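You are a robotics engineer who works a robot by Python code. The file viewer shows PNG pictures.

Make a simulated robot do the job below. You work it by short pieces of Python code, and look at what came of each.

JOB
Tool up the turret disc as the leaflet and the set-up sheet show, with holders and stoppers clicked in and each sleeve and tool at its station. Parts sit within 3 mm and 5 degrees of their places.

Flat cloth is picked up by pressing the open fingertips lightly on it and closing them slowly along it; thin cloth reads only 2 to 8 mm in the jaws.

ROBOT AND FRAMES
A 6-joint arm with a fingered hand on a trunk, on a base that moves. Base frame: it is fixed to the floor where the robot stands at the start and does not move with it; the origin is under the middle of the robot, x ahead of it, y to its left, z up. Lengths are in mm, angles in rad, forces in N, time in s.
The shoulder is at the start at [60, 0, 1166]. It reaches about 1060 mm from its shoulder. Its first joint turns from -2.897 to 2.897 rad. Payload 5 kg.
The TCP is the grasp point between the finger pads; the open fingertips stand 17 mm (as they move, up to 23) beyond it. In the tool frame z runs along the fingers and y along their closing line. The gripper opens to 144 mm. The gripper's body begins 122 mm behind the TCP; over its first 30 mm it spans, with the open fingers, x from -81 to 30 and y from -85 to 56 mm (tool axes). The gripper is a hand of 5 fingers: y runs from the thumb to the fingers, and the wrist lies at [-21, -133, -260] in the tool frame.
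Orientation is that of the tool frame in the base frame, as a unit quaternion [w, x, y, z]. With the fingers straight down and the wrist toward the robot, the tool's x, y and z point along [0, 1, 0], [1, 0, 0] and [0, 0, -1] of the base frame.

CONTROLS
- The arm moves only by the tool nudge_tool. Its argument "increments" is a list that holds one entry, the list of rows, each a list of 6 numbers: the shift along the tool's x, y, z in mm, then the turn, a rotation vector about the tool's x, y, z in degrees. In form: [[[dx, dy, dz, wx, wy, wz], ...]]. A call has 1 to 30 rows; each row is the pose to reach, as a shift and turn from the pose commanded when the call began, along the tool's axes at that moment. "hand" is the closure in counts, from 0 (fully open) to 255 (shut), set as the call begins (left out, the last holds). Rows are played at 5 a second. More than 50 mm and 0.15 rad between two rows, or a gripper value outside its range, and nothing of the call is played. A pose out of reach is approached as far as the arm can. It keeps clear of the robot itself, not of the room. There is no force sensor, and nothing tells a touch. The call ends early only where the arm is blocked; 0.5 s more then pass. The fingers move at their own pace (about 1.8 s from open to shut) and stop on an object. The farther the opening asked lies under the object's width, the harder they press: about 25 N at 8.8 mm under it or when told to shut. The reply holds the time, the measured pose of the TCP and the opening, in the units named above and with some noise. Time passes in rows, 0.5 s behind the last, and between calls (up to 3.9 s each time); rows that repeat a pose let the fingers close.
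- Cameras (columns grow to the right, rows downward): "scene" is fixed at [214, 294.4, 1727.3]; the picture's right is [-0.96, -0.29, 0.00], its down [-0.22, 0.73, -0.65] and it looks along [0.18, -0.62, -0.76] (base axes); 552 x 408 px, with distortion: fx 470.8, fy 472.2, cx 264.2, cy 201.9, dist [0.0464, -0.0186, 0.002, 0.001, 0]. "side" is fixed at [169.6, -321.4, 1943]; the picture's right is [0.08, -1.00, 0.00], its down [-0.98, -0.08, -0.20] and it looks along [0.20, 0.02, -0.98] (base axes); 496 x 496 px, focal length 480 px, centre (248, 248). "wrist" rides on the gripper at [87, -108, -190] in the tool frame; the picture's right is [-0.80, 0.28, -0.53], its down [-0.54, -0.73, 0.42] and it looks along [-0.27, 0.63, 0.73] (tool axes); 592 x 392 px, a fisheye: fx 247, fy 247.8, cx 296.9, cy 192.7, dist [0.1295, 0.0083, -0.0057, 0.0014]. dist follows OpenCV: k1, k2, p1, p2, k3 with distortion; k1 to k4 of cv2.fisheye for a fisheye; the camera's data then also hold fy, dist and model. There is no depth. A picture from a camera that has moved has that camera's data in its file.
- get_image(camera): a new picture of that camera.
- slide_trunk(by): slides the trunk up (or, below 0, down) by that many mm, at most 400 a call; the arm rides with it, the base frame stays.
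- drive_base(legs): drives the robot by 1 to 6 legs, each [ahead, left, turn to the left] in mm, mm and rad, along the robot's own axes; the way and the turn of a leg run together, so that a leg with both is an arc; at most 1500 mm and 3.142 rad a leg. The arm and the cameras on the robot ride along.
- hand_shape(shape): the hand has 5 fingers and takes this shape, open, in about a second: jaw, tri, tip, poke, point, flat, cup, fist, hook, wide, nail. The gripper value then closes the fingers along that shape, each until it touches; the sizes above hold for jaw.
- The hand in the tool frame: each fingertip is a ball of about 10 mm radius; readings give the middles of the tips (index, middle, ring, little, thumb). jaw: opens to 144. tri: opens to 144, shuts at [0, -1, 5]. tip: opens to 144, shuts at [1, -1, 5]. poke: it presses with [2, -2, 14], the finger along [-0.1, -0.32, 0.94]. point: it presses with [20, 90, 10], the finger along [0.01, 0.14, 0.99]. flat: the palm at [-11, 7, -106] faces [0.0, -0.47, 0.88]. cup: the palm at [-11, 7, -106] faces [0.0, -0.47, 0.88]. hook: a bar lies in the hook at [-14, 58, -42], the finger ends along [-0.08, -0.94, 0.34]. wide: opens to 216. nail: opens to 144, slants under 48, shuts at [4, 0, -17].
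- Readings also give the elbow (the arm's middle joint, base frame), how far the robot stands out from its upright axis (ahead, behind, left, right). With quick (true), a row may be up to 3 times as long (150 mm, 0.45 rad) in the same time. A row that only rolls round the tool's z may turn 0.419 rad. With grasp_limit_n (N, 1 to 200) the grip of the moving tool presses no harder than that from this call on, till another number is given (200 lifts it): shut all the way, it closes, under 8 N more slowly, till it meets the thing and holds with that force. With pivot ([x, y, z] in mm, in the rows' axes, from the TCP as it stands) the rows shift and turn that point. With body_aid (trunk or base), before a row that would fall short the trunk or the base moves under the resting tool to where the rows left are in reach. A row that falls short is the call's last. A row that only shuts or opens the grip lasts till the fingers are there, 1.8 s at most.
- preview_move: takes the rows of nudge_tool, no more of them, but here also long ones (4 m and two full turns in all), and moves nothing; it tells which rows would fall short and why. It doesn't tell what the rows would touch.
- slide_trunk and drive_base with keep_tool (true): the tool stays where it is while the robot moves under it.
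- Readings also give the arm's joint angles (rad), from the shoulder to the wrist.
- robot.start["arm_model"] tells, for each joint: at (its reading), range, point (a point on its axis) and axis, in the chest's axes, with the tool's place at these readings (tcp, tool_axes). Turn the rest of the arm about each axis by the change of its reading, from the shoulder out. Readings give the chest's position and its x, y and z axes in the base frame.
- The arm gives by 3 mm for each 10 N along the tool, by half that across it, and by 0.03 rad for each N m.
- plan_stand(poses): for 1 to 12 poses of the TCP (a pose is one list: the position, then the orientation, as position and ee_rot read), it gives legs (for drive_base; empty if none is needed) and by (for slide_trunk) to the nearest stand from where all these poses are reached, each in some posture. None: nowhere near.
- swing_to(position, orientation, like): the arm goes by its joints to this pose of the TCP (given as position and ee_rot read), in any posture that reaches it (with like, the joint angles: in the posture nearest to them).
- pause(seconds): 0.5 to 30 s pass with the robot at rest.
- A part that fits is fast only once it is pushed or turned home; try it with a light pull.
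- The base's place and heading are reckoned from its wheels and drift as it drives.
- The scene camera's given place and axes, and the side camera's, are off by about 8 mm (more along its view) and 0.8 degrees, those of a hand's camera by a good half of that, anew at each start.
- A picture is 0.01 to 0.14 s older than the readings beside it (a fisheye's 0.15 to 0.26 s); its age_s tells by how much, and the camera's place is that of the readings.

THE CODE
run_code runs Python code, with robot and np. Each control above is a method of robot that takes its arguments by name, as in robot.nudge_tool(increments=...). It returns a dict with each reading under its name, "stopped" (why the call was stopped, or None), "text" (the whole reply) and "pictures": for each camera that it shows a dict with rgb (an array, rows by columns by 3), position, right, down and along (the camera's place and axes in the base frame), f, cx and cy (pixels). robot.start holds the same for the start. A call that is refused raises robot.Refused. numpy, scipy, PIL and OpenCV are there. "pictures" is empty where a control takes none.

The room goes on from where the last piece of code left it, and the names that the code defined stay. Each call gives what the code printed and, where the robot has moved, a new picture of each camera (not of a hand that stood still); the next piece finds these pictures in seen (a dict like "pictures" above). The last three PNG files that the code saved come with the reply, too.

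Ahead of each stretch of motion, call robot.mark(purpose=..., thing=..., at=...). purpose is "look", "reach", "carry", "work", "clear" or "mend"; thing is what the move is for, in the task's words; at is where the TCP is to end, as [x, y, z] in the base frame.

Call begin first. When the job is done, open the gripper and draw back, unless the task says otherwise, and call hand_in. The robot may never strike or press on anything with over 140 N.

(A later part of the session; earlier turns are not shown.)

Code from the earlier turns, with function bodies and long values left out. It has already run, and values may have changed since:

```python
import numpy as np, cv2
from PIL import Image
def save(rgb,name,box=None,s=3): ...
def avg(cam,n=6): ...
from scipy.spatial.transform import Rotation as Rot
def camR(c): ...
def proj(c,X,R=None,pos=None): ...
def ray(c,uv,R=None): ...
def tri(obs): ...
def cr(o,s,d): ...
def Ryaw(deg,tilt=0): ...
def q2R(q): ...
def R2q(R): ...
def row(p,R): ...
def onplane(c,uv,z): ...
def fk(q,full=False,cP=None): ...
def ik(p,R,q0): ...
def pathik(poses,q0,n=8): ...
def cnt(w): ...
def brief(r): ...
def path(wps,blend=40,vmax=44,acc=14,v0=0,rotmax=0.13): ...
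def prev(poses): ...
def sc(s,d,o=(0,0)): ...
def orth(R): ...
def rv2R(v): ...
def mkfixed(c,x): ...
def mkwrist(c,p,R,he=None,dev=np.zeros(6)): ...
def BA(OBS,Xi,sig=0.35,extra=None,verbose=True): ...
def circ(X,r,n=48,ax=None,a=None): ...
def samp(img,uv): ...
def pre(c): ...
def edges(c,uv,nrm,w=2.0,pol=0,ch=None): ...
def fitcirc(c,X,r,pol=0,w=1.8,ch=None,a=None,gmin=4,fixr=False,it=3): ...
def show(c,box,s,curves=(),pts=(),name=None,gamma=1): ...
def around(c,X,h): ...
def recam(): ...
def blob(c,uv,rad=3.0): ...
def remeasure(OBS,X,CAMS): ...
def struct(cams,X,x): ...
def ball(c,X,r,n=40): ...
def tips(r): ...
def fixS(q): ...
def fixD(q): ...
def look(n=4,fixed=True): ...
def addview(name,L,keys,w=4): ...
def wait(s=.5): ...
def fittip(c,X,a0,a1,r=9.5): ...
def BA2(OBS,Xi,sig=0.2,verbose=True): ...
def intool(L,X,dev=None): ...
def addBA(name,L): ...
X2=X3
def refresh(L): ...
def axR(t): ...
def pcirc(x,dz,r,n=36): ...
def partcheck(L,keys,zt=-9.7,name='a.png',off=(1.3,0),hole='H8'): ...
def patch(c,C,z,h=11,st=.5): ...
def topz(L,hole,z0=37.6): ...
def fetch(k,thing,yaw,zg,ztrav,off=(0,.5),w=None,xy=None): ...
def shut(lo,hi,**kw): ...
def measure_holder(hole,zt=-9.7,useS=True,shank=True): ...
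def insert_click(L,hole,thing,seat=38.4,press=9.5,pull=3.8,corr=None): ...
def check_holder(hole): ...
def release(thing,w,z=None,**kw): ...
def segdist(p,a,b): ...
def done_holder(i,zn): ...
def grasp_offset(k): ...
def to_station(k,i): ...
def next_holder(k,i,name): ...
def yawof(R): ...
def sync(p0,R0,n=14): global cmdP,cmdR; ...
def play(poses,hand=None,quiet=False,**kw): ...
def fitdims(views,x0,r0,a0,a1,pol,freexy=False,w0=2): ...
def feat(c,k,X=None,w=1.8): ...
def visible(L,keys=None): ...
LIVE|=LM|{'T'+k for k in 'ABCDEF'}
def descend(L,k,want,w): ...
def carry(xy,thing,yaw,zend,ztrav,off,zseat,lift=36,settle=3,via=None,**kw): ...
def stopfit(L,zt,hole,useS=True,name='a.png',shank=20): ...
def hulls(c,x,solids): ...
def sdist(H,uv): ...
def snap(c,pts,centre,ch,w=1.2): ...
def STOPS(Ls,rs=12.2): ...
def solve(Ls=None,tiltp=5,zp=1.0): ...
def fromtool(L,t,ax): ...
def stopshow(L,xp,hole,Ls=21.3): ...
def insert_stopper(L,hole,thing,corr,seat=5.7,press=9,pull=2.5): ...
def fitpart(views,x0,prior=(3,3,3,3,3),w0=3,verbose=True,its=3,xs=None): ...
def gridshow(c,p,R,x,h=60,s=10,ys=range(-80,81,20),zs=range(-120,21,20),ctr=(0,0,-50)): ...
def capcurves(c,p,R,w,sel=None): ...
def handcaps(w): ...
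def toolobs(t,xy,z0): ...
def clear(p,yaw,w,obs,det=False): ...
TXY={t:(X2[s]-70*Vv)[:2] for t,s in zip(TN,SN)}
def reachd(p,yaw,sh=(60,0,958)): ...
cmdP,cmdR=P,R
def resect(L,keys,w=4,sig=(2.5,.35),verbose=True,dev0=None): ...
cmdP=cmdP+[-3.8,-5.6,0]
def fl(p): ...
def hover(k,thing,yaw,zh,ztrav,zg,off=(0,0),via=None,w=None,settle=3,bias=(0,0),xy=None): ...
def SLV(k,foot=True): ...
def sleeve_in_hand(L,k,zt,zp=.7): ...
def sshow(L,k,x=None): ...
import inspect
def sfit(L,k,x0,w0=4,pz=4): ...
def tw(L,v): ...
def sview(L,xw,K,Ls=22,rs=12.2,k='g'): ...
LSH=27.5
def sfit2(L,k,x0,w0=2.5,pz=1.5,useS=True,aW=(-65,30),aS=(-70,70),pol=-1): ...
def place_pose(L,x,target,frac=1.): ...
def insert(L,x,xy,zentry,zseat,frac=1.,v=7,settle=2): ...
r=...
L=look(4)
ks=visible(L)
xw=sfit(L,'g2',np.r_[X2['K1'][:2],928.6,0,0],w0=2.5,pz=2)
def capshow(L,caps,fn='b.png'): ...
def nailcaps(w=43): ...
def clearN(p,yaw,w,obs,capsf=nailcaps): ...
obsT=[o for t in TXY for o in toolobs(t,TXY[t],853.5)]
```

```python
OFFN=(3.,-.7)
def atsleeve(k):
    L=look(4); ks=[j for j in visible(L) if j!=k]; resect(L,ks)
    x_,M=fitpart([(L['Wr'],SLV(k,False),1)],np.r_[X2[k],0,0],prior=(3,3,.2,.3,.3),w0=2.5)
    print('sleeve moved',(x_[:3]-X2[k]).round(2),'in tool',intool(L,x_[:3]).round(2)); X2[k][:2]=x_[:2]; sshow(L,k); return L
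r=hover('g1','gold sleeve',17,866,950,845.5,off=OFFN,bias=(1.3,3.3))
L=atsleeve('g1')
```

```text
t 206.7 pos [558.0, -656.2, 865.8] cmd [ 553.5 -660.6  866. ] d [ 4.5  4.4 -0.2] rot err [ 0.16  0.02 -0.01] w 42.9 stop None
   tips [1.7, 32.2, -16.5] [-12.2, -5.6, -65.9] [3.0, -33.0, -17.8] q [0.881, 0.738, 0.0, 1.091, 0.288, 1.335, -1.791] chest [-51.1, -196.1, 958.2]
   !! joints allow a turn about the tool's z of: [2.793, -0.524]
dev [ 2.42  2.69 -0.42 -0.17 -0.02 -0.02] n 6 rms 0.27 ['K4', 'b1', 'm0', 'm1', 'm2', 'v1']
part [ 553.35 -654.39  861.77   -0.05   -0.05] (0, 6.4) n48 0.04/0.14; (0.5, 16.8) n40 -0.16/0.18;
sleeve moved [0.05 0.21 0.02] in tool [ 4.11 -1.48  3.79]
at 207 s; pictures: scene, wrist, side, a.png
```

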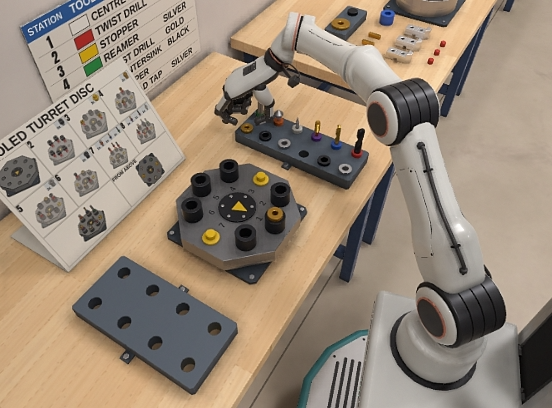

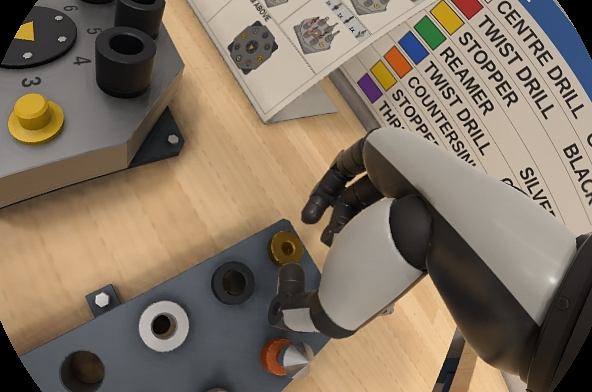

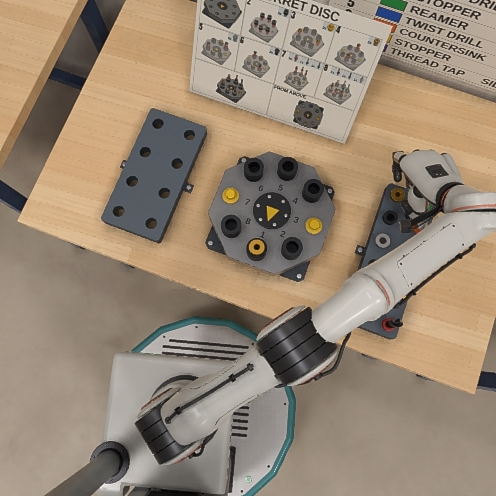

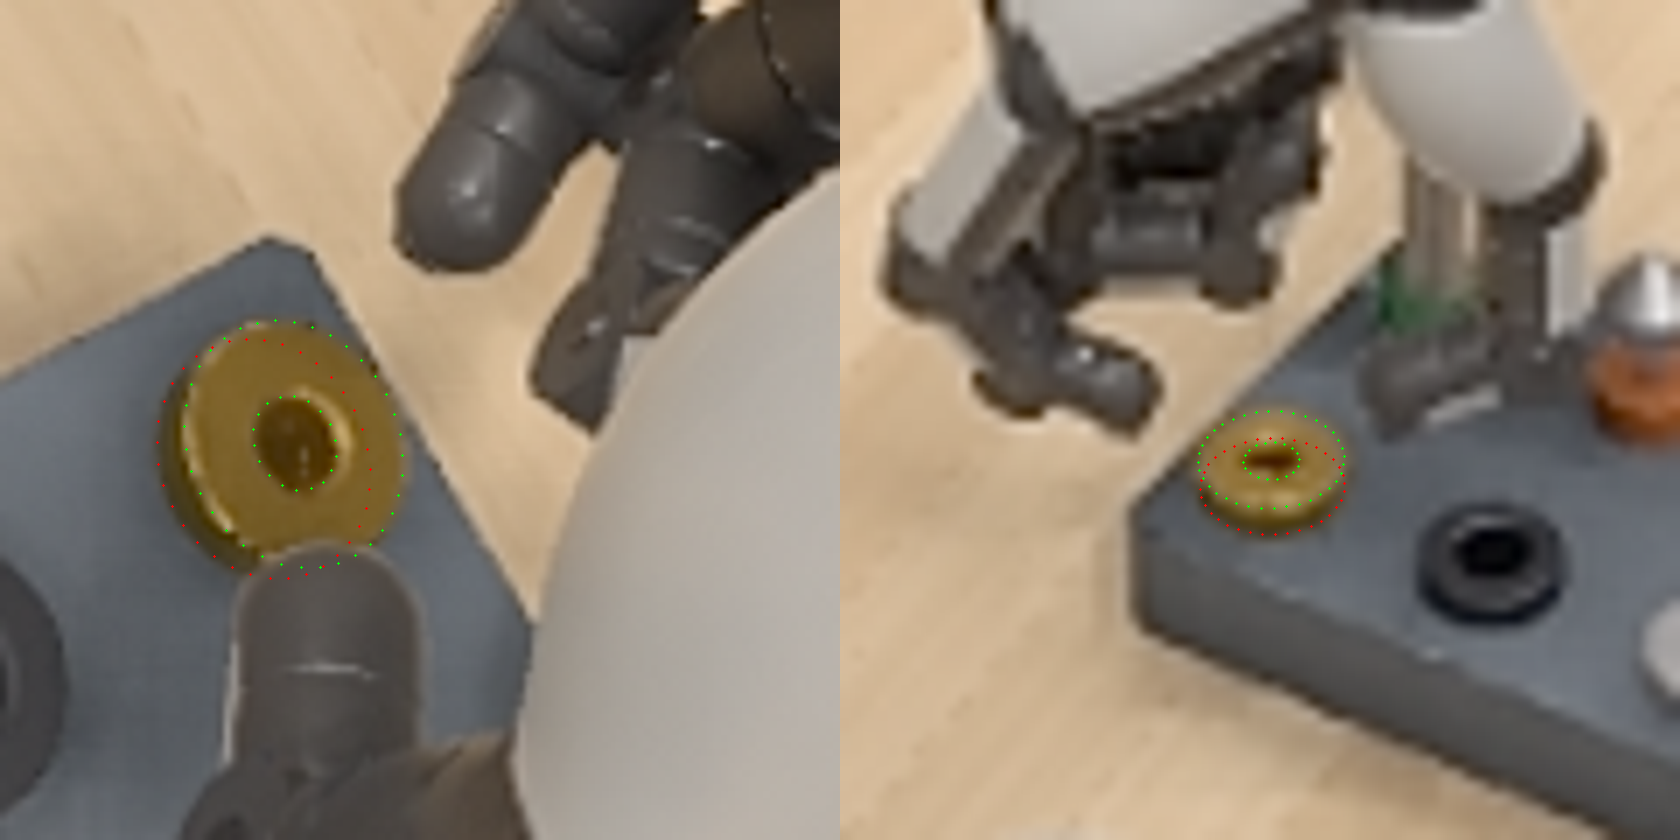

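```python
def grabsleeve(L,k,thing,K,zref=-15.8,lift=18):
    r=descend(L,k,(OFFN[0],OFFN[1],zref),43)
    r=play([(cmdP.copy(),cmdR)]*4,hand=255)
    assert 25.5<r['gripper_width']<33,'unexpected opening'
    robot.mark(purpose='carry',thing=thing,at=fl(np.r_[X2[K][:2],920.5]))
    ps=path([(cmdP+[0,0,lift],cmdR,6)]); r=play(ps+ps[-1:]*3)
    L=look(3); resect(L,[j for j in visible(L) if j!=k])
    x=sfit(L,k,np.r_[tw(L,[3.5,-.7,-7.8]),0,0],w0=3,pz=2); print('lifted',(x[:3]-X2[k]).round(2))
    return L,x
L,xw=grabsleeve(L,'g1','gold sleeve','K5',zref=-14.6)
```

```text
move [ -1.07   0.83 -18.41]
t 207.9 pos [558.0, -652.1, 847.6] cmd [ 552.5 -659.7  847.6] d [5.5 7.6 0. ] rot err [ 0.07  0.09 -0.01] w 42.9 stop None
   tips [1.7, 32.2, -16.5] [-12.2, -5.6, -65.9] [3.0, -33.0, -17.8] q [0.88, 0.744, 0.0, 1.124, 0.312, 1.297, -1.801] chest [-51.0, -196.1, 958.2]
   !! joints allow a turn about the tool's z of: [0.873, -0.524]
t 210.0 pos [556.1, -654.1, 848.8] cmd [ 552.5 -659.7  847.6] d [3.6 5.6 1.2] rot err [ 0.07  0.09 -0.01] w 26.2 stop None
   tips [3.7, 21.7, -16.7] [-12.3, -4.4, -81.3] [2.5, -25.8, -18.9] q [0.88, 0.744, 0.0, 1.122, 0.311, 1.299, -1.801] chest [-51.1, -196.1, 958.2]
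   !! joints allow a turn about the tool's z of: [0.873, -0.524]
t 211.7 pos [555.8, -653.1, 864.2] cmd [ 552.5 -659.7  865.6] d [ 3.3  6.6 -1.4] rot err [0.07 0.09 0.09] w 24.4 stop None
   tips [4.5, 20.8, -16.1] [-12.1, -3.1, -82.8] [3.2, -25.3, -17.9] q [0.881, 0.728, 0.0, 1.107, 0.291, 1.328, -1.791] chest [-51.0, -196.1, 958.2]
   !! joints allow a turn about the tool's z of: [0.873, -0.524]
dev [ 2.8   4.26  0.09 -0.04  0.02  0.16] n 6 rms 0.15 ['K4', 'b1', 'm0', 'm1', 'm2', 'v1']
part [ 553.87 -653.41  873.33   -4.32   -2.73] (0, 6.4) n48 0.11/0.18; (0.5, 16.8) n37 -0.04/0.37; (0, 6.4) n34 0.04/0.29; (0.5, 16.8) n39 -0.14/0.30;
in tool [ 2.38 -0.74 -7.65]
lifted [ 0.52  0.98 11.57]
at 212 s; pictures: scene, wrist, side, a.png
```

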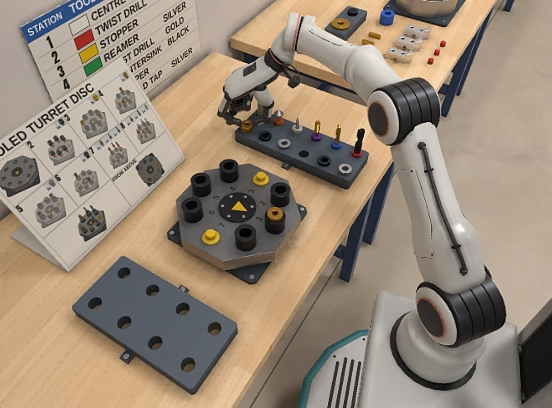

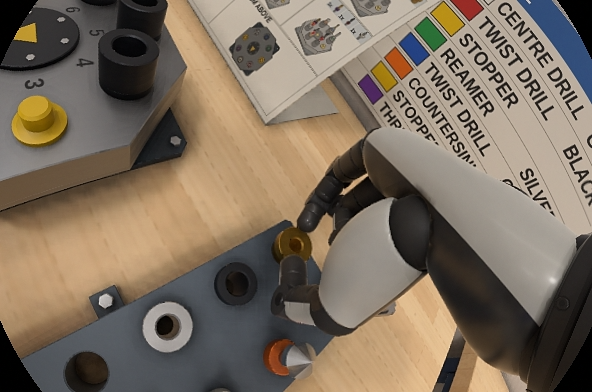

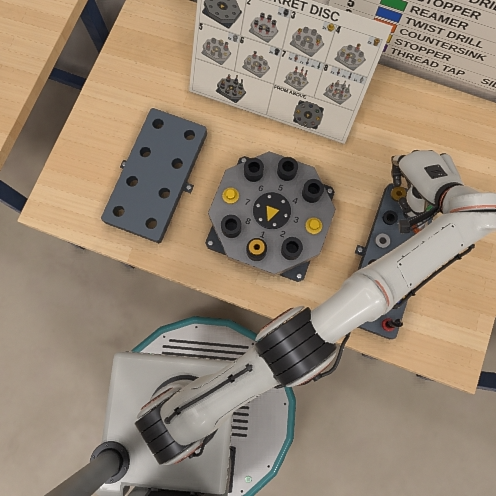

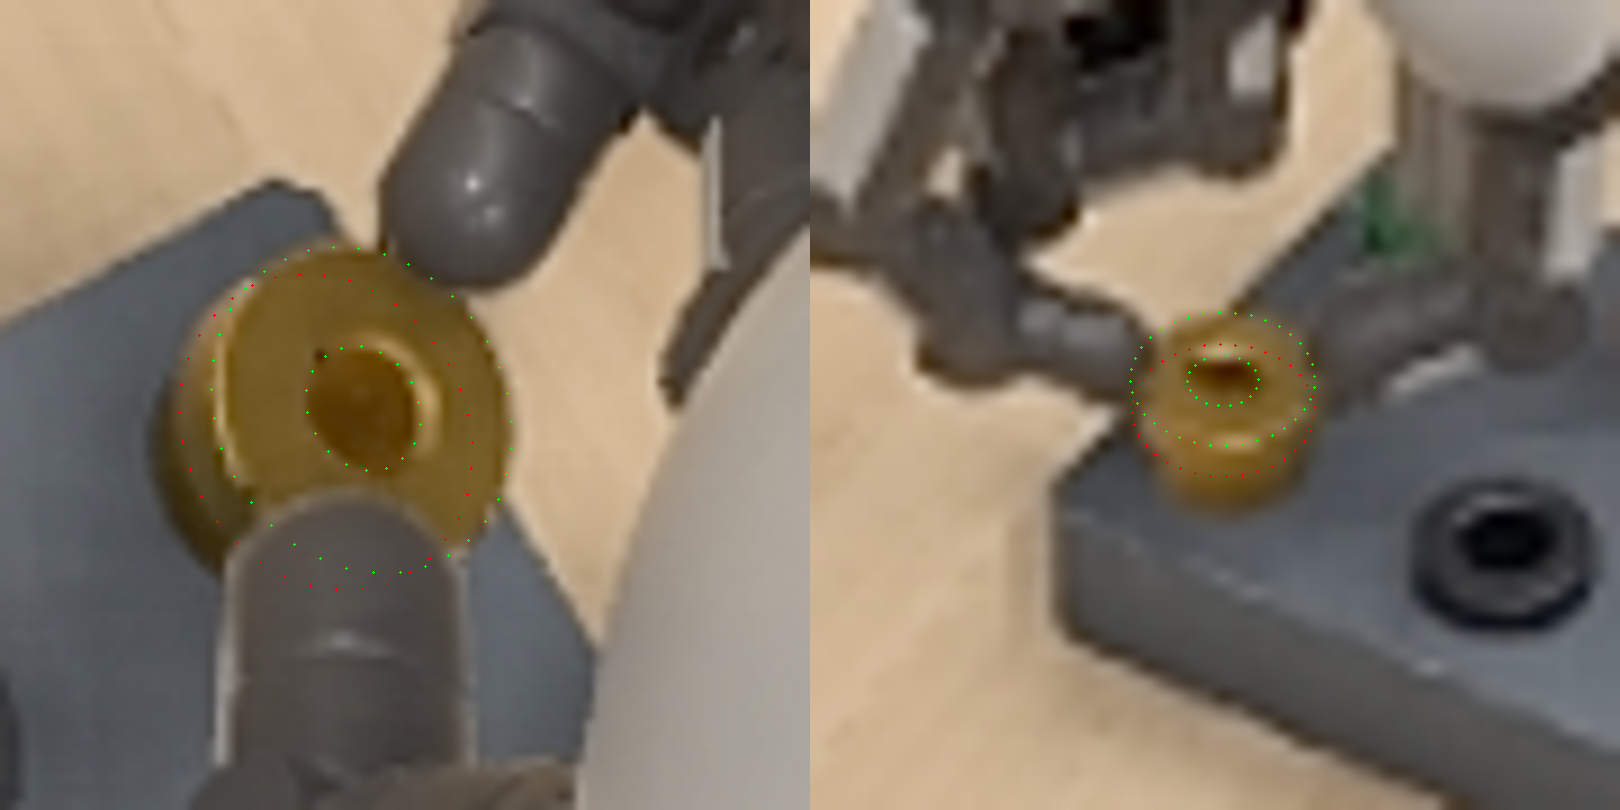

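```python
def carrysleeve(L,x,k,thing,K,yaw,bias=(1.3,2.8),ztrav=968,via=None,useS=True,**kw):
    LIVE.discard(k); off=intool(L,x[:3]); R=Ryaw(yaw); T=np.r_[X2[K][:2]-np.array(bias),956]-R@np.r_[off[:2],0]
    robot.mark(purpose='carry',thing=thing,at=fl(np.r_[T[:2],920.5]))
    c=np.r_[cmdP[:2]+np.clip(X2[k][:2]-x[:2],-1.5,1.5)]
    wp=[(np.r_[c,cmdP[2]+6],cmdR,6),(np.r_[c,cmdP[2]+22],cmdR,10),(np.r_[c,ztrav],cmdR,32)]+([via] if via else [])+[(np.r_[T[:2],ztrav],R,40),(T,R,7)]
    ps=path(wp,blend=[2,4,25]+([70] if via else [])+[10],acc=12)
    r=play(ps+ps[-1:]*3)
    L=look(4); resect(L,[j for j in visible(L) if j!=K])
    x=sfit2(L,k,np.r_[tw(L,off),0,0],useS=useS,**kw); print('to',K,(X2[K]-x[:3]).round(2)); sview(L,x,K,LSH,12.5,k)
    return L,x
L,xw=carrysleeve(L,xw,'g1','gold sleeve','K5',17)
```

```text
t 215.8 pos [582.6, -385.6, 955.2] cmd [ 578.1 -391.7  956. ] d [ 4.5  6.1 -0.8] rot err [0.07 0.09 0.09] w 23.4 stop None
   tips [3.7, 21.6, -14.9] [-12.1, -3.1, -82.8] [1.6, -26.1, -16.9] q [0.506, 0.216, 0.0, 1.644, 0.312, 1.042, -1.37] chest [-52.1, -195.3, 958.1]
   !! joints allow a turn about the tool's z of: [2.793, -1.222]
dev [ 2.88  4.03 -0.78 -0.15 -0.33 -0.02] n 15 rms 0.14 ['K6', 'K8', 'TA', 'TB', 'TC', 'TD', 'TE', 'TF', 'm0', 'm1', 'm2', 'm3', 'm4', 'm5', 'tr']
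part [ 578.81 -385.15  964.66   -2.86   -1.15] (0, 6.4) n48 0.07/0.16; (0.5, 16.8) n39 -0.04/0.26; (-35.1, 12.5) n13 -0.12/0.09; (0, 6.4) n48 0.25/0.12; (0.5, 16.8) n41 -0.08/0.25; (-35.1, 12.5) n19 -0.00/0.06;
in tool [ 2.97 -1.29 -9.46]
to K5 [ -0.83  -1.66 -45.35]
at 216 s; pictures: scene, wrist, side, a.png, b.png
```

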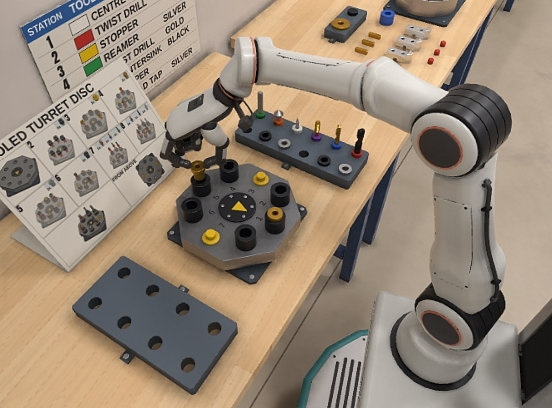

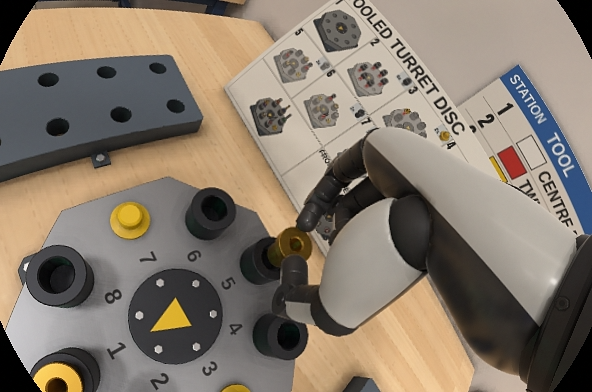

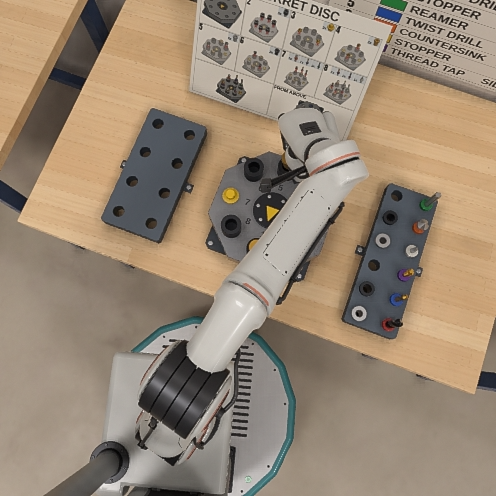

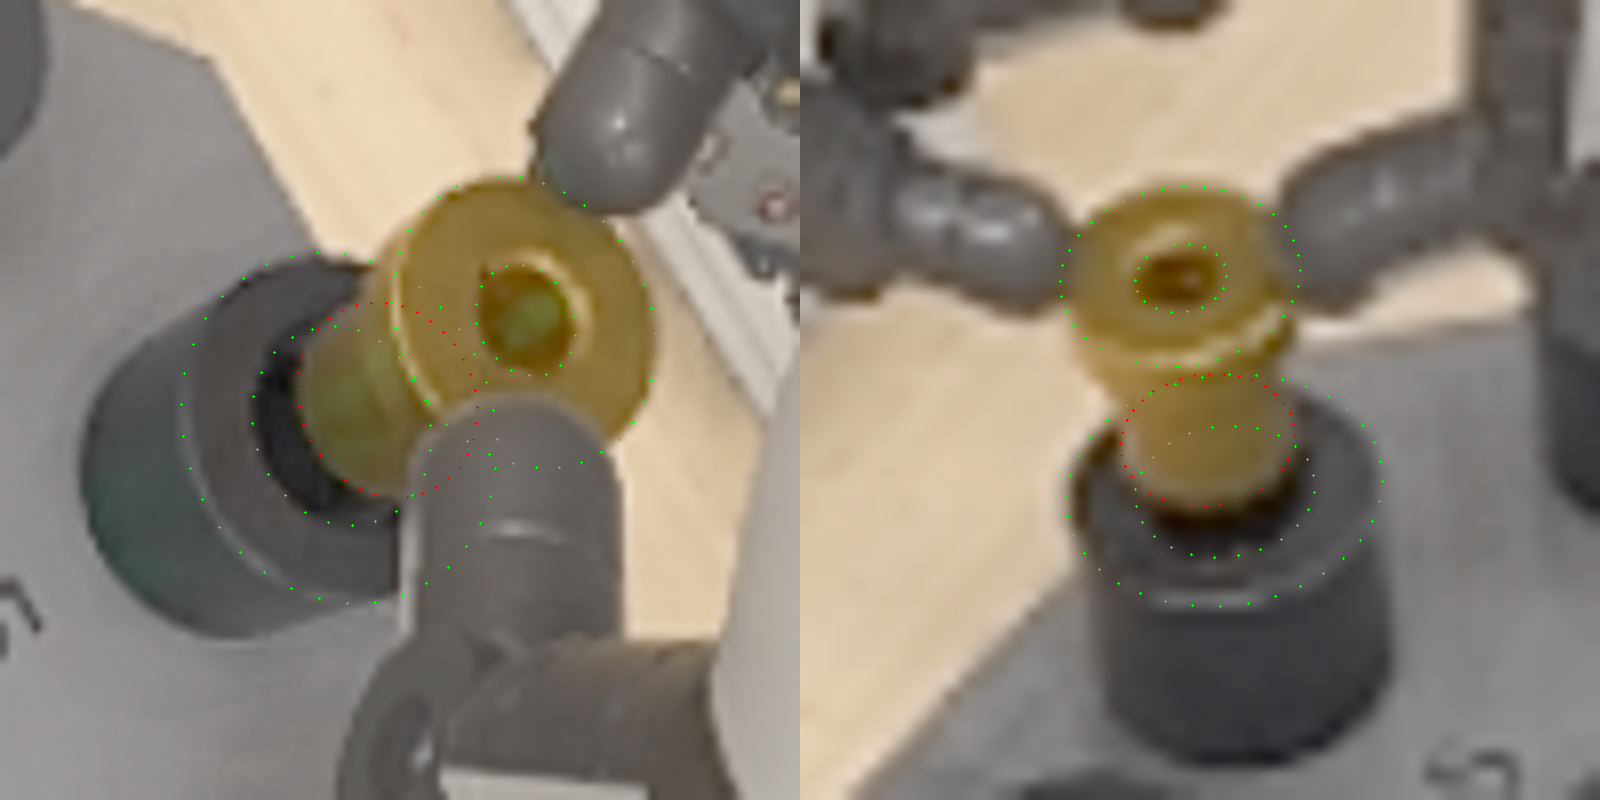

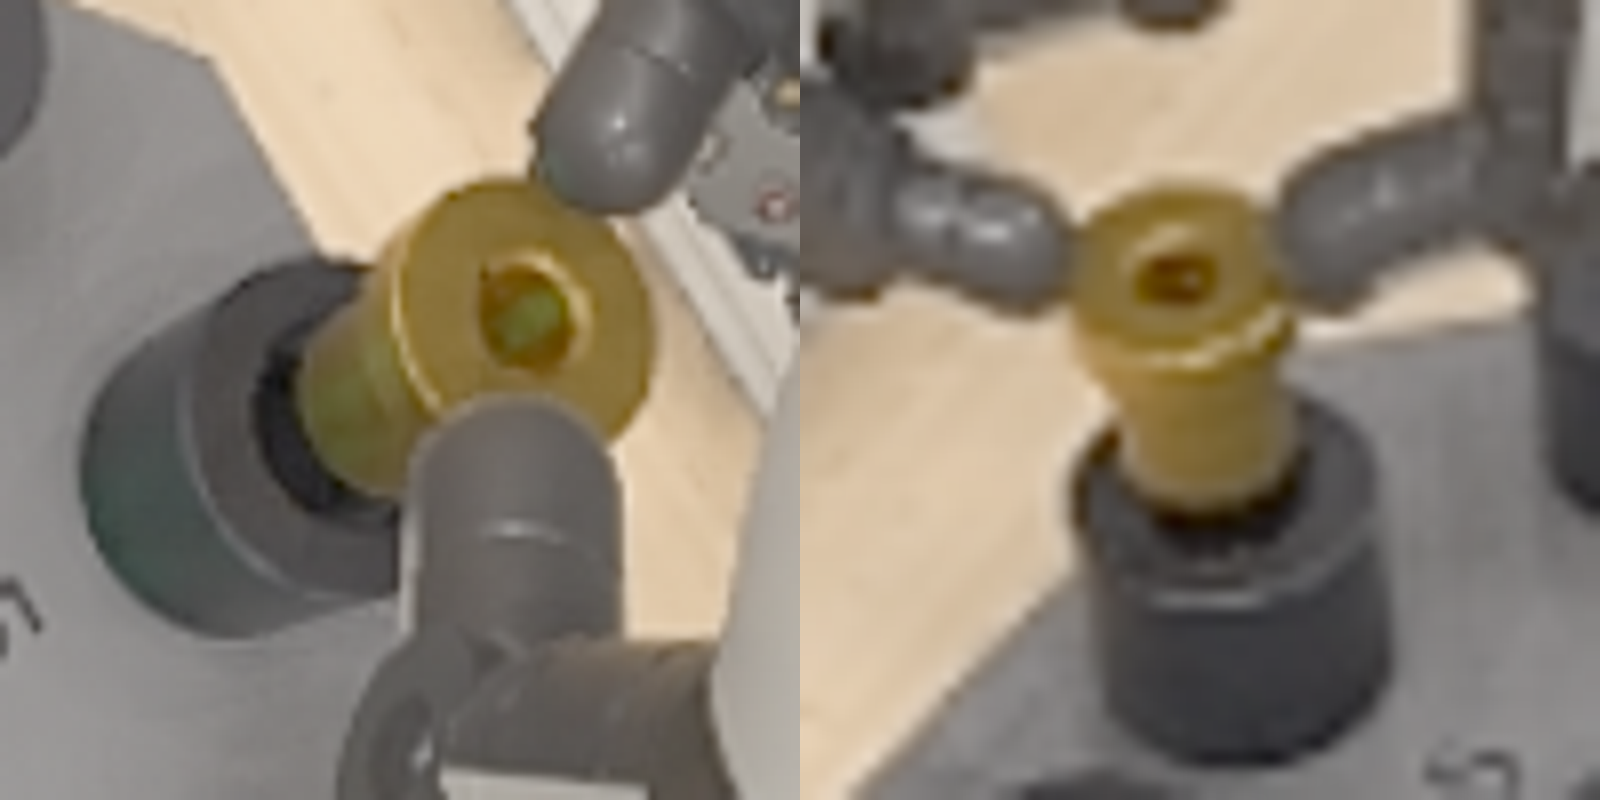

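```python
def setsleeve(L,x,k,thing,K,frac=1.):
    r=insert(L,x,X2[K][:2],920.5+7.6+LSH+3,928.4,frac=frac,settle=1)
    L=look(2); resect(L,[j for j in visible(L) if j!=K])
    x=sfit(L,k,np.r_[X2[K][:2],929,0,0],w0=2.5,pz=2); d=x[:3]-X2[K]; print('vs',K,d.round(2))
    assert x[2]<932 and np.hypot(*d[:2])<2.5,'not seated'
    r=release(thing,43)
    if r['gripper_width']<39: r=play([(cmdP.copy(),cmdR)])
    LIVE.discard(K)
    L=look(3); resect(L,visible(L))
    x=sfit(L,k,np.r_[X2[K][:2],928.7,0,0],w0=2.5,pz=2); X2['S'+K[1]]=x[:3].copy(); print('seated',x.round(2))
    Image.open('a.png').resize((810,405)).save('b.png')
    assert x[2]<930.3,'stands proud'
setsleeve(L,xw,'g1','gold sleeve','K5')
r=hover('v1','silver sleeve',20,866,950,845.5,off=OFFN,bias=(1.8,3.3))
L=atsleeve('v1')
```

```text
shift [-1.02 -1.18 -6.21] turn [2.9 1.1 0. ]
t 218.1 pos [581.9, -387.4, 920.3] cmd [ 577.1 -392.8  919.6] d [4.8 5.4 0.7] rot err [-0.07 -0.08  0.08] w 23.4 stop None
   tips [3.7, 21.6, -14.9] [-12.1, -3.1, -82.8] [1.8, -24.7, -17.8] q [0.527, 0.265, 0.0, 1.669, 0.379, 1.031, -1.426] chest [-52.0, -195.1, 958.1]
   !! joints allow a turn about the tool's z of: [2.967, -1.222]
dev [ 2.36  3.42  4.63 -0.14 -0.5   0.06] n 15 rms 0.15 ['K6', 'K8', 'TA', 'TB', 'TC', 'TD', 'TE', 'TF', 'm0', 'm1', 'm2', 'm3', 'm4', 'm5', 'tr']
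part [ 579.31 -387.5   931.39   -2.57    0.38] (0, 6.4) n48 0.06/0.13; (0.5, 16.8) n36 -0.16/0.15; (0, 6.4) n48 0.24/0.22; (0.5, 16.8) n38 -0.01/0.29;
in tool [ 2.23  0.48 -7.07]
vs K5 [ 1.33 -0.69 12.08]
t 219.6 pos [580.3, -387.4, 920.2] cmd [ 577.1 -392.8  919.6] d [3.2 5.4 0.6] rot err [-0.07 -0.08  0.08] w 42.2 stop None
   tips [1.8, 32.1, -15.8] [-12.2, -4.6, -68.2] [4.2, -33.2, -17.2] q [0.529, 0.265, 0.0, 1.67, 0.379, 1.03, -1.429] chest [-52.2, -195.3, 958.1]
   !! joints allow a turn about the tool's z of: [2.967, -1.222]
dev [ 1.21  2.31  0.44 -0.22 -0.49  0.03] n 15 rms 0.17 ['K6', 'K8', 'TA', 'TB', 'TC', 'TD', 'TE', 'TF', 'm0', 'm1', 'm2', 'm3', 'm4', 'm5', 'tr']
part [ 578.1  -387.19  928.27   -0.53   -0.8 ] (0, 6.4) n48 0.20/0.08; (0.5, 16.8) n43 -0.14/0.17; (0, 6.4) n45 0.04/0.11; (0.5, 16.8) n46 -0.07/0.18;
in tool [ 3.63  0.83 -8.08]
seated [ 578.1  -387.19  928.27   -0.53   -0.8 ]
t 223.0 pos [440.2, -622.9, 866.0] cmd [ 437.5 -628.1  866. ] d [2.7 5.2 0. ] rot err [ 0.19 -0.13 -0.05] w 42.2 stop None
   tips [1.8, 32.1, -15.8] [-12.1, -5.1, -67.3] [4.2, -33.2, -17.2] q [1.005, 0.466, 0.0, 1.52, 0.347, 1.316, -2.035] chest [-52.2, -195.0, 958.4]
   !! joints allow a turn about the tool's z of: [0.873, -0.873]
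dev [ 0.59  3.4   0.12  0.18 -0.29  0.09] n 11 rms 0.21 ['K2', 'K4', 'b2', 'm0', 'm1', 'm2', 'm3', 'm4', 'm5', 'p2', 'v2']
part [ 437.95 -621.94  861.89   -0.02    0.03] (0, 8.1) n48 0.30/0.08; (0.5, 16.8) n47 -0.00/0.22;
sleeve moved [ 0.32  0.32 -0.03] in tool [2.67 0.8  4.24]
at 223 s; pictures: scene, wrist, side, b.png, a.png
```

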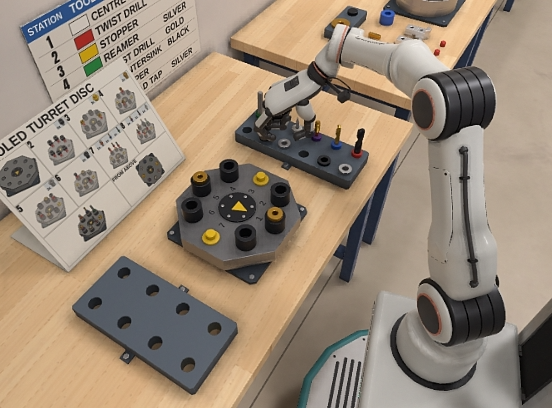

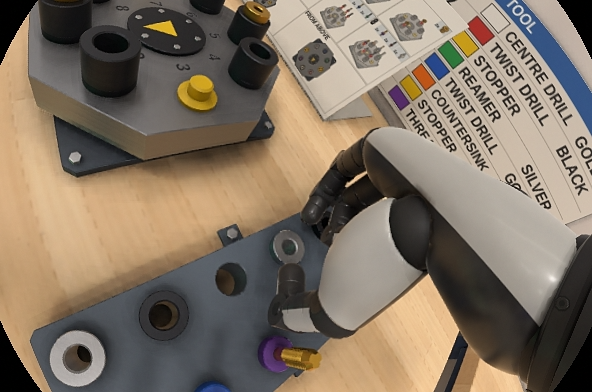

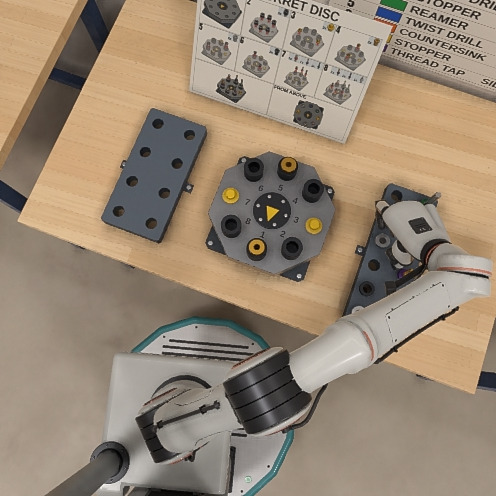

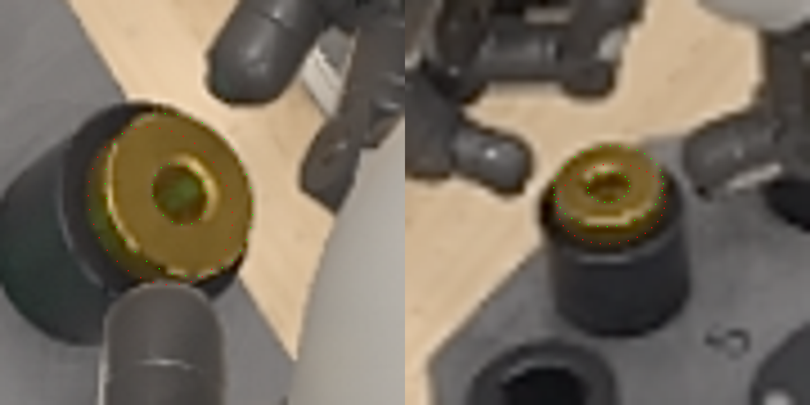

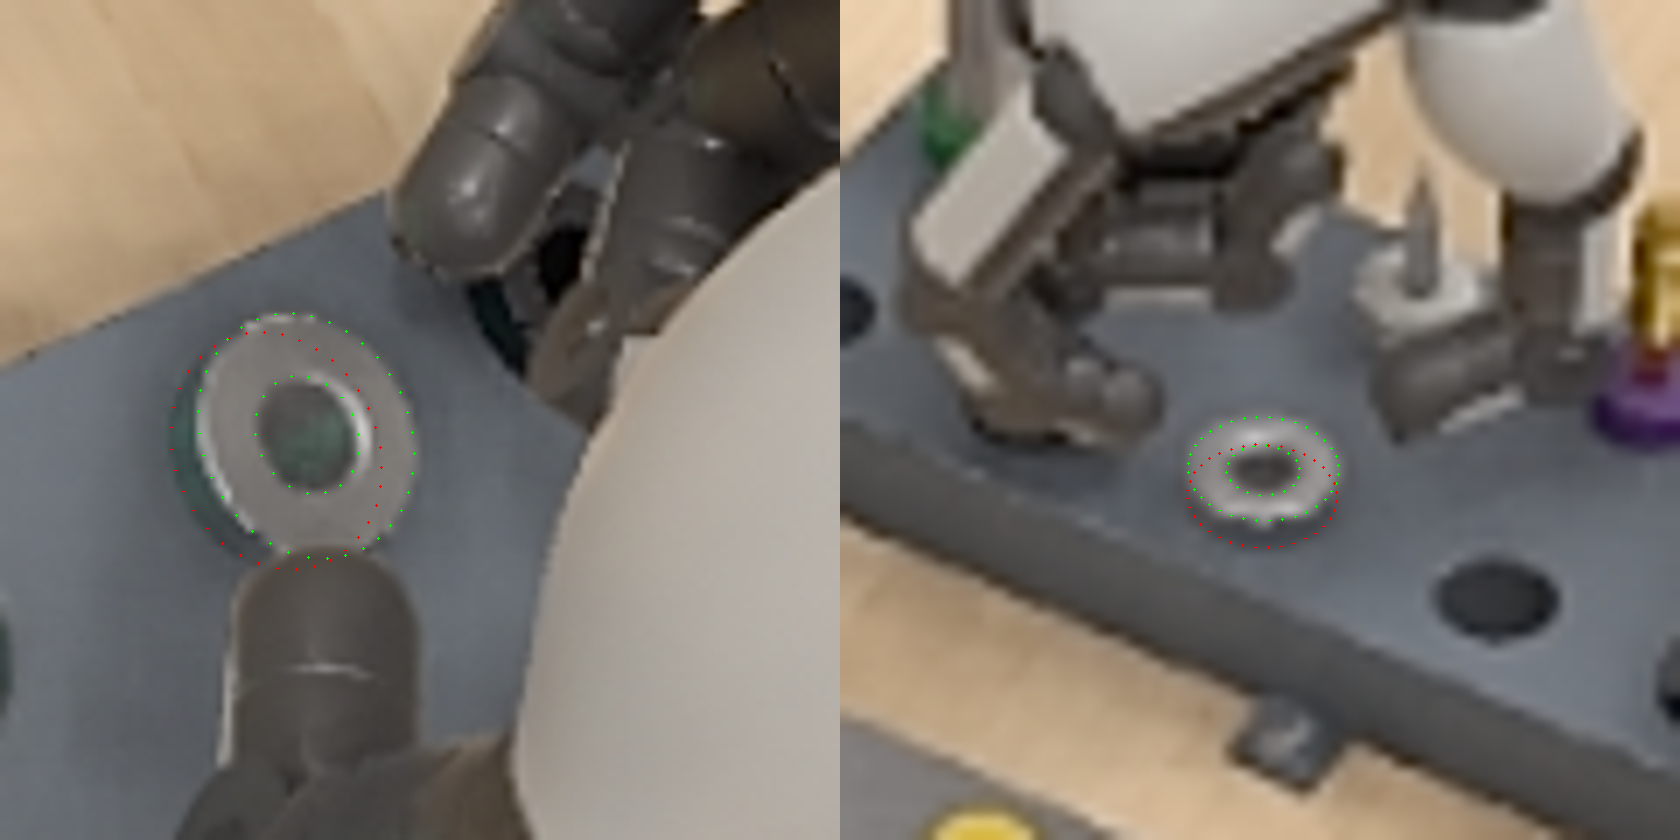

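```python
def okhold(L,x):
    o=intool(L,x[:3]); w=L['rd']['gripper_width']
    assert -10<o[2]<-6.7 and 22<w<26.5 and 1<o[0]<5.5 and np.hypot(*x[3:])<8,('hold doubtful',o,w)
L,xw=grabsleeve(L,'v1','silver sleeve','K4',zref=-15.0)
okhold(L,xw)
L,xw=carrysleeve(L,xw,'v1','silver sleeve','K4',20)
```

```text
move [  1.52   0.2  -19.21]
t 224.0 pos [442.2, -622.3, 846.4] cmd [ 439.  -627.9  846.8] d [ 3.2  5.6 -0.4] rot err [ 0.19 -0.13  0.11] w 42.5 stop None
   tips [1.8, 32.1, -15.8] [-12.1, -5.1, -67.3] [4.2, -33.2, -17.2] q [1.002, 0.487, 0.0, 1.536, 0.374, 1.279, -2.049] chest [-52.2, -195.0, 958.4]
   !! joints allow a turn about the tool's z of: [0.873, -0.873]
t 226.1 pos [442.1, -622.5, 846.5] cmd [ 439.  -627.9  846.8] d [ 3.1  5.4 -0.3] rot err [ 0.09 -0.07 -0.05] w 26.5 stop None
   tips [4.1, 22.3, -16.7] [-12.6, -5.4, -82.1] [3.0, -26.6, -18.7] q [1.002, 0.487, 0.0, 1.536, 0.372, 1.279, -2.047] chest [-52.3, -195.0, 958.5]
   !! joints allow a turn about the tool's z of: [0.873, -0.873]
t 227.7 pos [442.1, -624.7, 865.6] cmd [ 439.  -627.9  864.8] d [3.1 3.2 0.8] rot err [ 0.09 -0.07 -0.05] w 24.1 stop None
   tips [4.2, 20.3, -17.1] [-12.0, -3.0, -83.0] [3.3, -26.5, -17.7] q [1.002, 0.473, 0.0, 1.513, 0.347, 1.314, -2.032] chest [-52.2, -195.0, 958.4]
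   !! joints allow a turn about the tool's z of: [0.873, -0.873]
dev [ 1.74  2.37 -0.51  0.2  -0.3   0.1 ] n 11 rms 0.20 ['K2', 'K4', 'b2', 'm0', 'm1', 'm2', 'm3', 'm4', 'm5', 'p2', 'v2']
part [ 436.52 -622.04  873.74   -1.61   -2.79] (0, 8.1) n48 0.26/0.18; (0.5, 16.8) n38 -0.20/0.21; (0, 8.1) n46 0.10/0.21; (0.5, 16.8) n42 0.13/0.24;
in tool [ 4.79 -2.71 -9.46]
lifted [-1.43 -0.1  11.82]
t 230.8 pos [536.9, -448.9, 955.5] cmd [ 532.8 -454.6  956. ] d [ 4.1  5.7 -0.5] rot err [ 0.09 -0.07 -0.05] w 24.1 stop None
   tips [4.6, 21.2, -15.8] [-12.0, -3.0, -83.0] [2.7, -25.7, -17.0] q [0.665, 0.222, 0.0, 1.637, 0.325, 1.185, -1.618] chest [-52.0, -194.5, 958.4]
   !! joints allow a turn about the tool's z of: [3.142, -1.222]
dev [ 1.48  2.94 -0.95 -0.09 -0.23 -0.06] n 17 rms 0.17 ['K2', 'K6', 'K8', 'TA', 'TB', 'TC', 'TD', 'TE', 'TF', 'm0', 'm1', 'm2', 'm3', 'm4', 'm5', 'p2', 'tr']
part [ 530.55 -447.58  964.47   -2.29    0.39] (0, 8.1) n48 0.41/0.19; (0.5, 16.8) n39 -0.04/0.24; (-35.1, 12.5) n13 0.07/0.07; (0, 8.1) n45 0.27/0.08; (0.5, 16.8) n41 -0.06/0.28; (-35.1, 12.5) n19 -0.01/0.10;
in tool [ 5.04 -2.1  -9.45]
to K4 [ -0.63  -0.6  -45.17]
at 231 s; pictures: scene, wrist, side, a.png, b.png
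```

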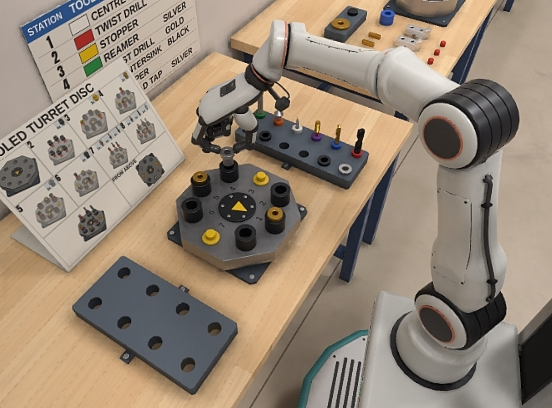

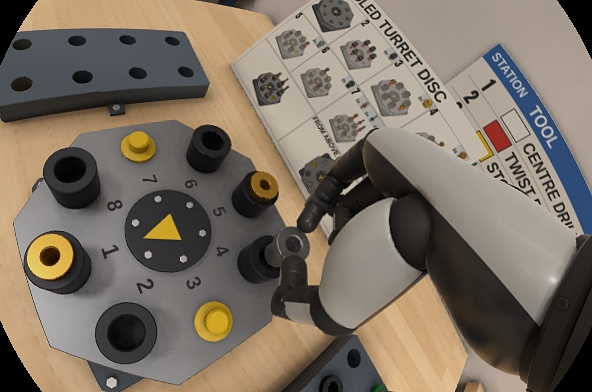

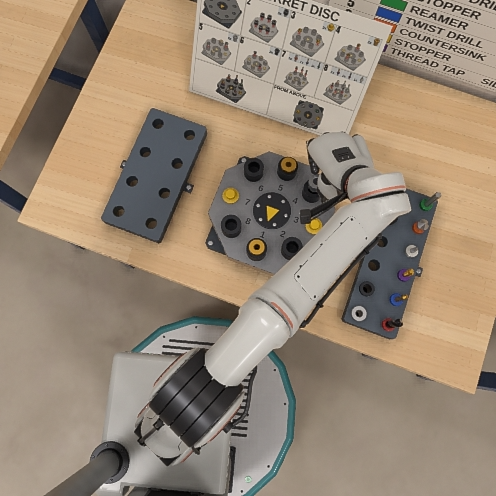

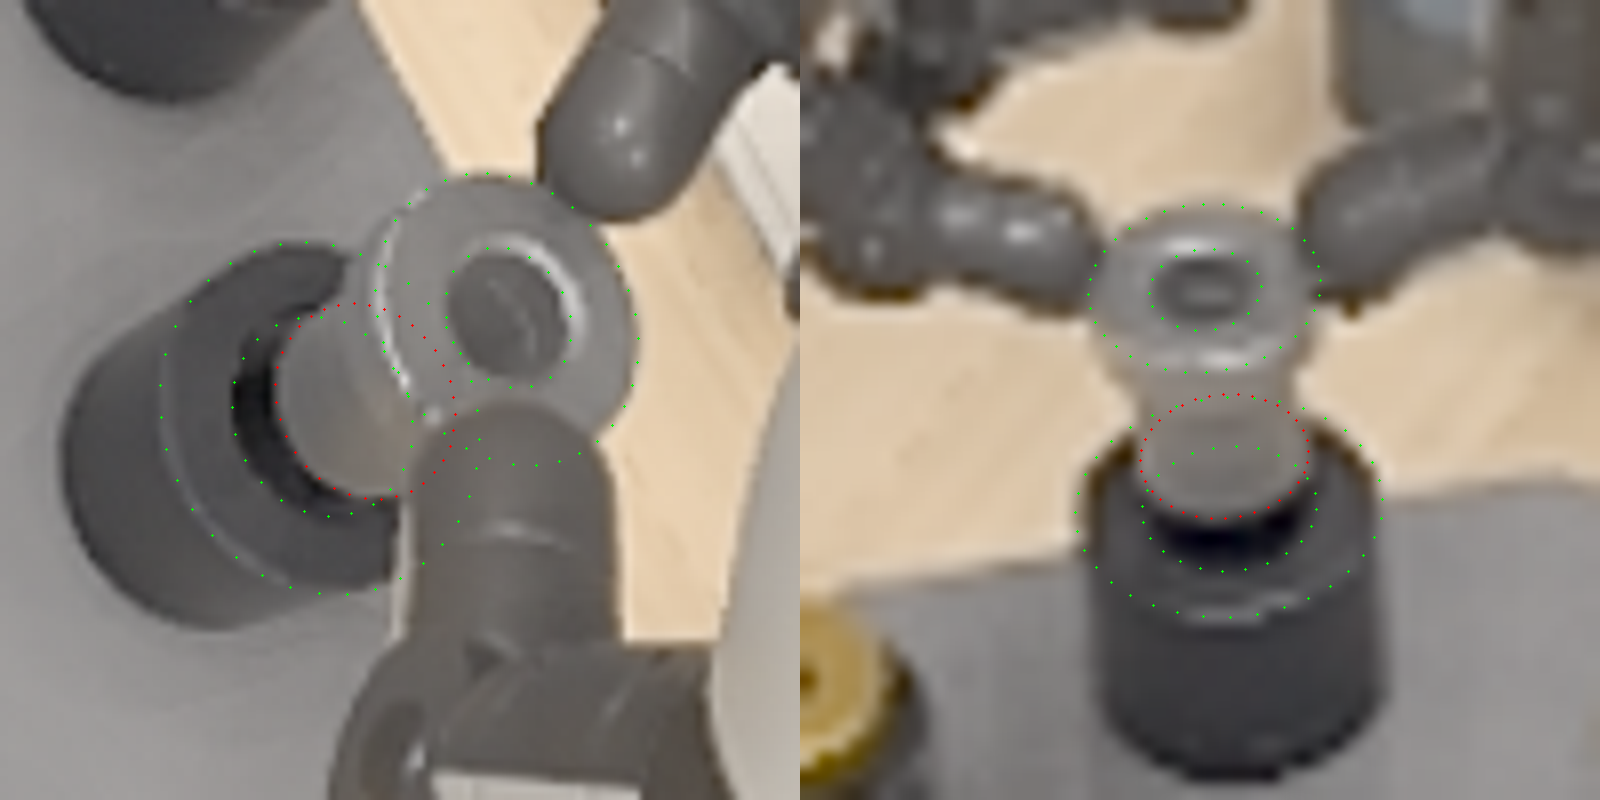

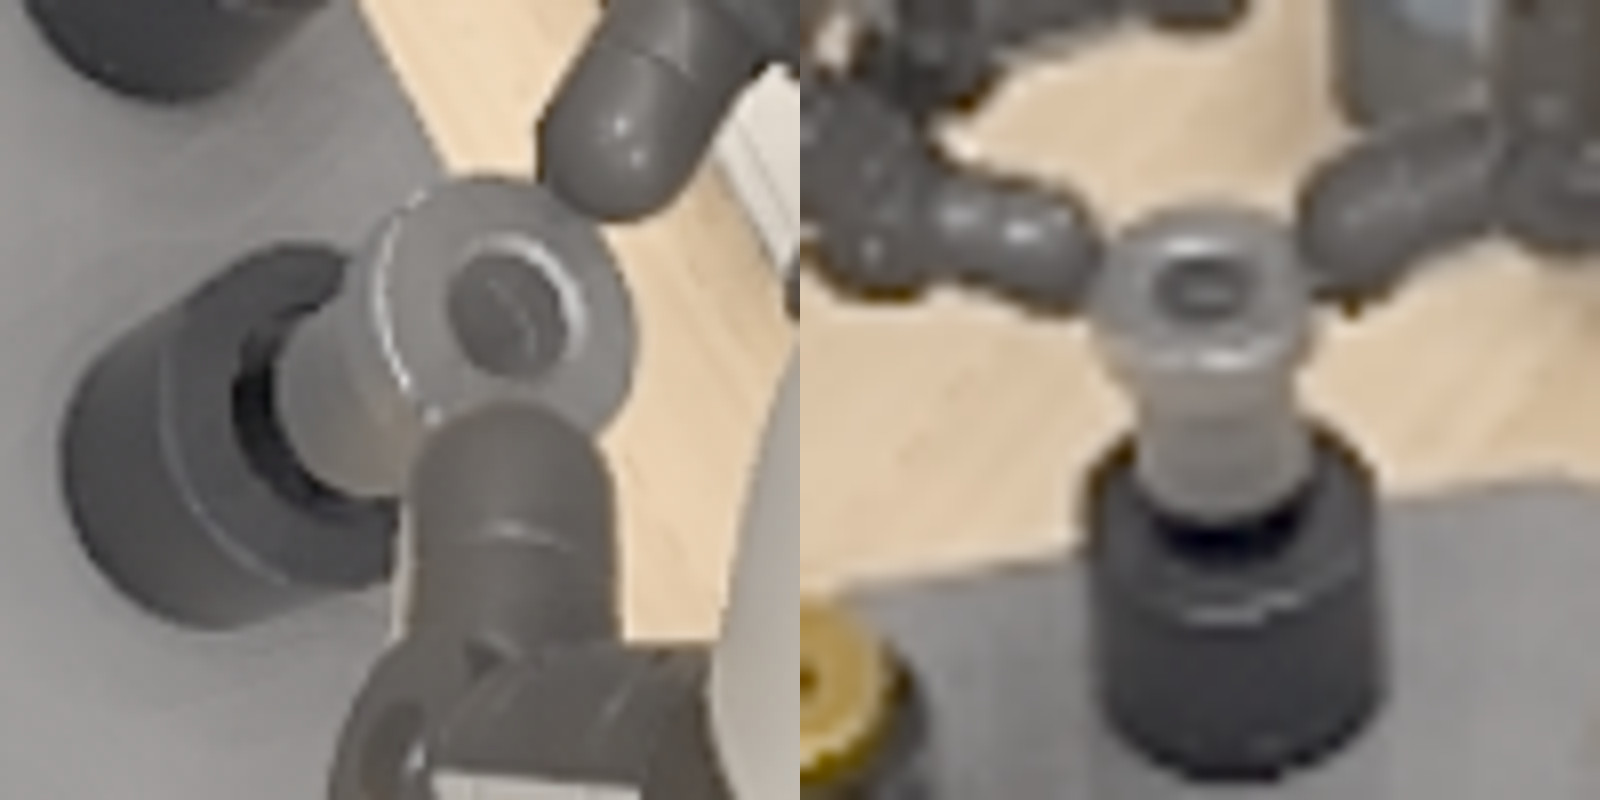

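```python
def setsleeve(L,x,k,thing,K,frac=1.):
    r=insert(L,x,X2[K][:2],920.5+7.6+LSH+3,928.6,frac=frac,settle=2)
    L=look(2); resect(L,[j for j in visible(L) if j!=K])
    x=sfit(L,k,np.r_[X2[K][:2],929,0,0],w0=2.5,pz=2); d=x[:3]-X2[K]; print('vs',K,d.round(2))
    assert x[2]<933 and np.hypot(*d[:2])<2.5,'not seated'
    r=release(thing,43)
    if r['gripper_width']<39: r=play([(cmdP.copy(),cmdR)])
    LIVE.discard(K)
    L=look(3); resect(L,visible(L))
    x=sfit(L,k,np.r_[X2[K][:2],928.7,0,0],w0=2.5,pz=2); X2['S'+K[1]]=x[:3].copy(); print('seated',x.round(2))
    Image.open('a.png').resize((810,405)).save('b.png')
    assert x[2]<930.3,'stands proud'
setsleeve(L,xw,'v1','silver sleeve','K4')
r=hover('v2','silver sleeve',28,866,952,845.5,off=OFFN,bias=(1.2,3.3))
L=atsleeve('v2')
```

```text
shift [-0.56 -0.22 -6.  ] turn [ 2.3 -0.4  0. ]
t 233.2 pos [536.5, -449.8, 920.3] cmd [ 532.3 -454.8  920. ] d [4.2 5.  0.3] rot err [-0.13  0.27  0.05] w 24.3 stop None
   tips [4.6, 21.2, -15.8] [-12.0, -3.0, -83.0] [2.7, -26.3, -18.6] q [0.679, 0.26, 0.0, 1.682, 0.4, 1.145, -1.674] chest [-52.0, -194.5, 958.4]
   !! joints allow a turn about the tool's z of: [0.698, -1.222]
dev [ 1.56  3.14  0.9  -0.28  0.13 -0.02] n 16 rms 0.17 ['K2', 'K6', 'K8', 'TA', 'TB', 'TC', 'TD', 'TE', 'TF', 'm0', 'm1', 'm2', 'm3', 'm4', 'm5', 'tr']
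part [ 530.58 -447.95  929.66   -1.37    0.74] (0, 8.1) n48 0.35/0.10; (0.5, 16.8) n38 -0.17/0.15; (0, 8.1) n46 0.15/0.19; (0.5, 16.8) n46 -0.03/0.18;
in tool [ 4.84 -1.63 -8.64]
vs K4 [ 0.65  0.23 10.35]
t 234.7 pos [536.5, -449.8, 920.7] cmd [ 532.3 -454.8  920. ] d [4.2 5.  0.7] rot err [-0.13  0.27  0.05] w 42.2 stop None
   tips [2.4, 31.5, -16.1] [-11.9, -4.6, -67.1] [2.1, -33.6, -18.5] q [0.679, 0.258, 0.0, 1.681, 0.398, 1.147, -1.672] chest [-52.0, -194.5, 958.4]
   !! joints allow a turn about the tool's z of: [0.698, -1.222]
dev [ 1.2   3.47  1.06 -0.32  0.06 -0.05] n 16 rms 0.16 ['K2', 'K6', 'K8', 'TA', 'TB', 'TC', 'TD', 'TE', 'TF', 'm0', 'm1', 'm2', 'm3', 'm4', 'm5', 'tr']
part [ 530.2  -448.    928.85   -0.34    0.66] (0, 8.1) n48 0.40/0.16; (0.5, 16.8) n46 -0.29/0.25; (0, 8.1) n44 0.21/0.10; (0.5, 16.8) n46 -0.07/0.10;
in tool [ 4.46 -1.8  -7.69]
seated [ 530.2  -448.    928.85   -0.34    0.66]
t 238.8 pos [269.4, -573.8, 867.4] cmd [ 265.7 -580.2  866. ] d [3.7 6.4 1.4] rot err [-0.06 -0.1  -0.01] w 42.2 stop None
   tips [2.4, 31.5, -16.1] [-11.9, -4.6, -67.1] [2.1, -33.6, -18.5] q [1.248, 0.202, 0.0, 1.887, 0.244, 1.489, -2.452] chest [-52.7, -194.8, 958.4]
   !! joints allow a turn about the tool's z of: [1.222, -0.524]
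dev [ 1.42  3.24  1.28 -0.11 -0.42 -0.2 ] n 7 rms 0.16 ['K2', 'K6', 'm0', 'm1', 'm4', 'm5', 'p2']
part [ 264.94 -573.25  861.83   -0.02    0.01] (0, 8.1) n48 0.29/0.15; (0.5, 16.8) n48 -0.09/0.18;
sleeve moved [ 0.09  1.31 -0.01] in tool [ 4.3  -0.22  5.42]
at 239 s; pictures: scene, wrist, side, b.png, a.png
```

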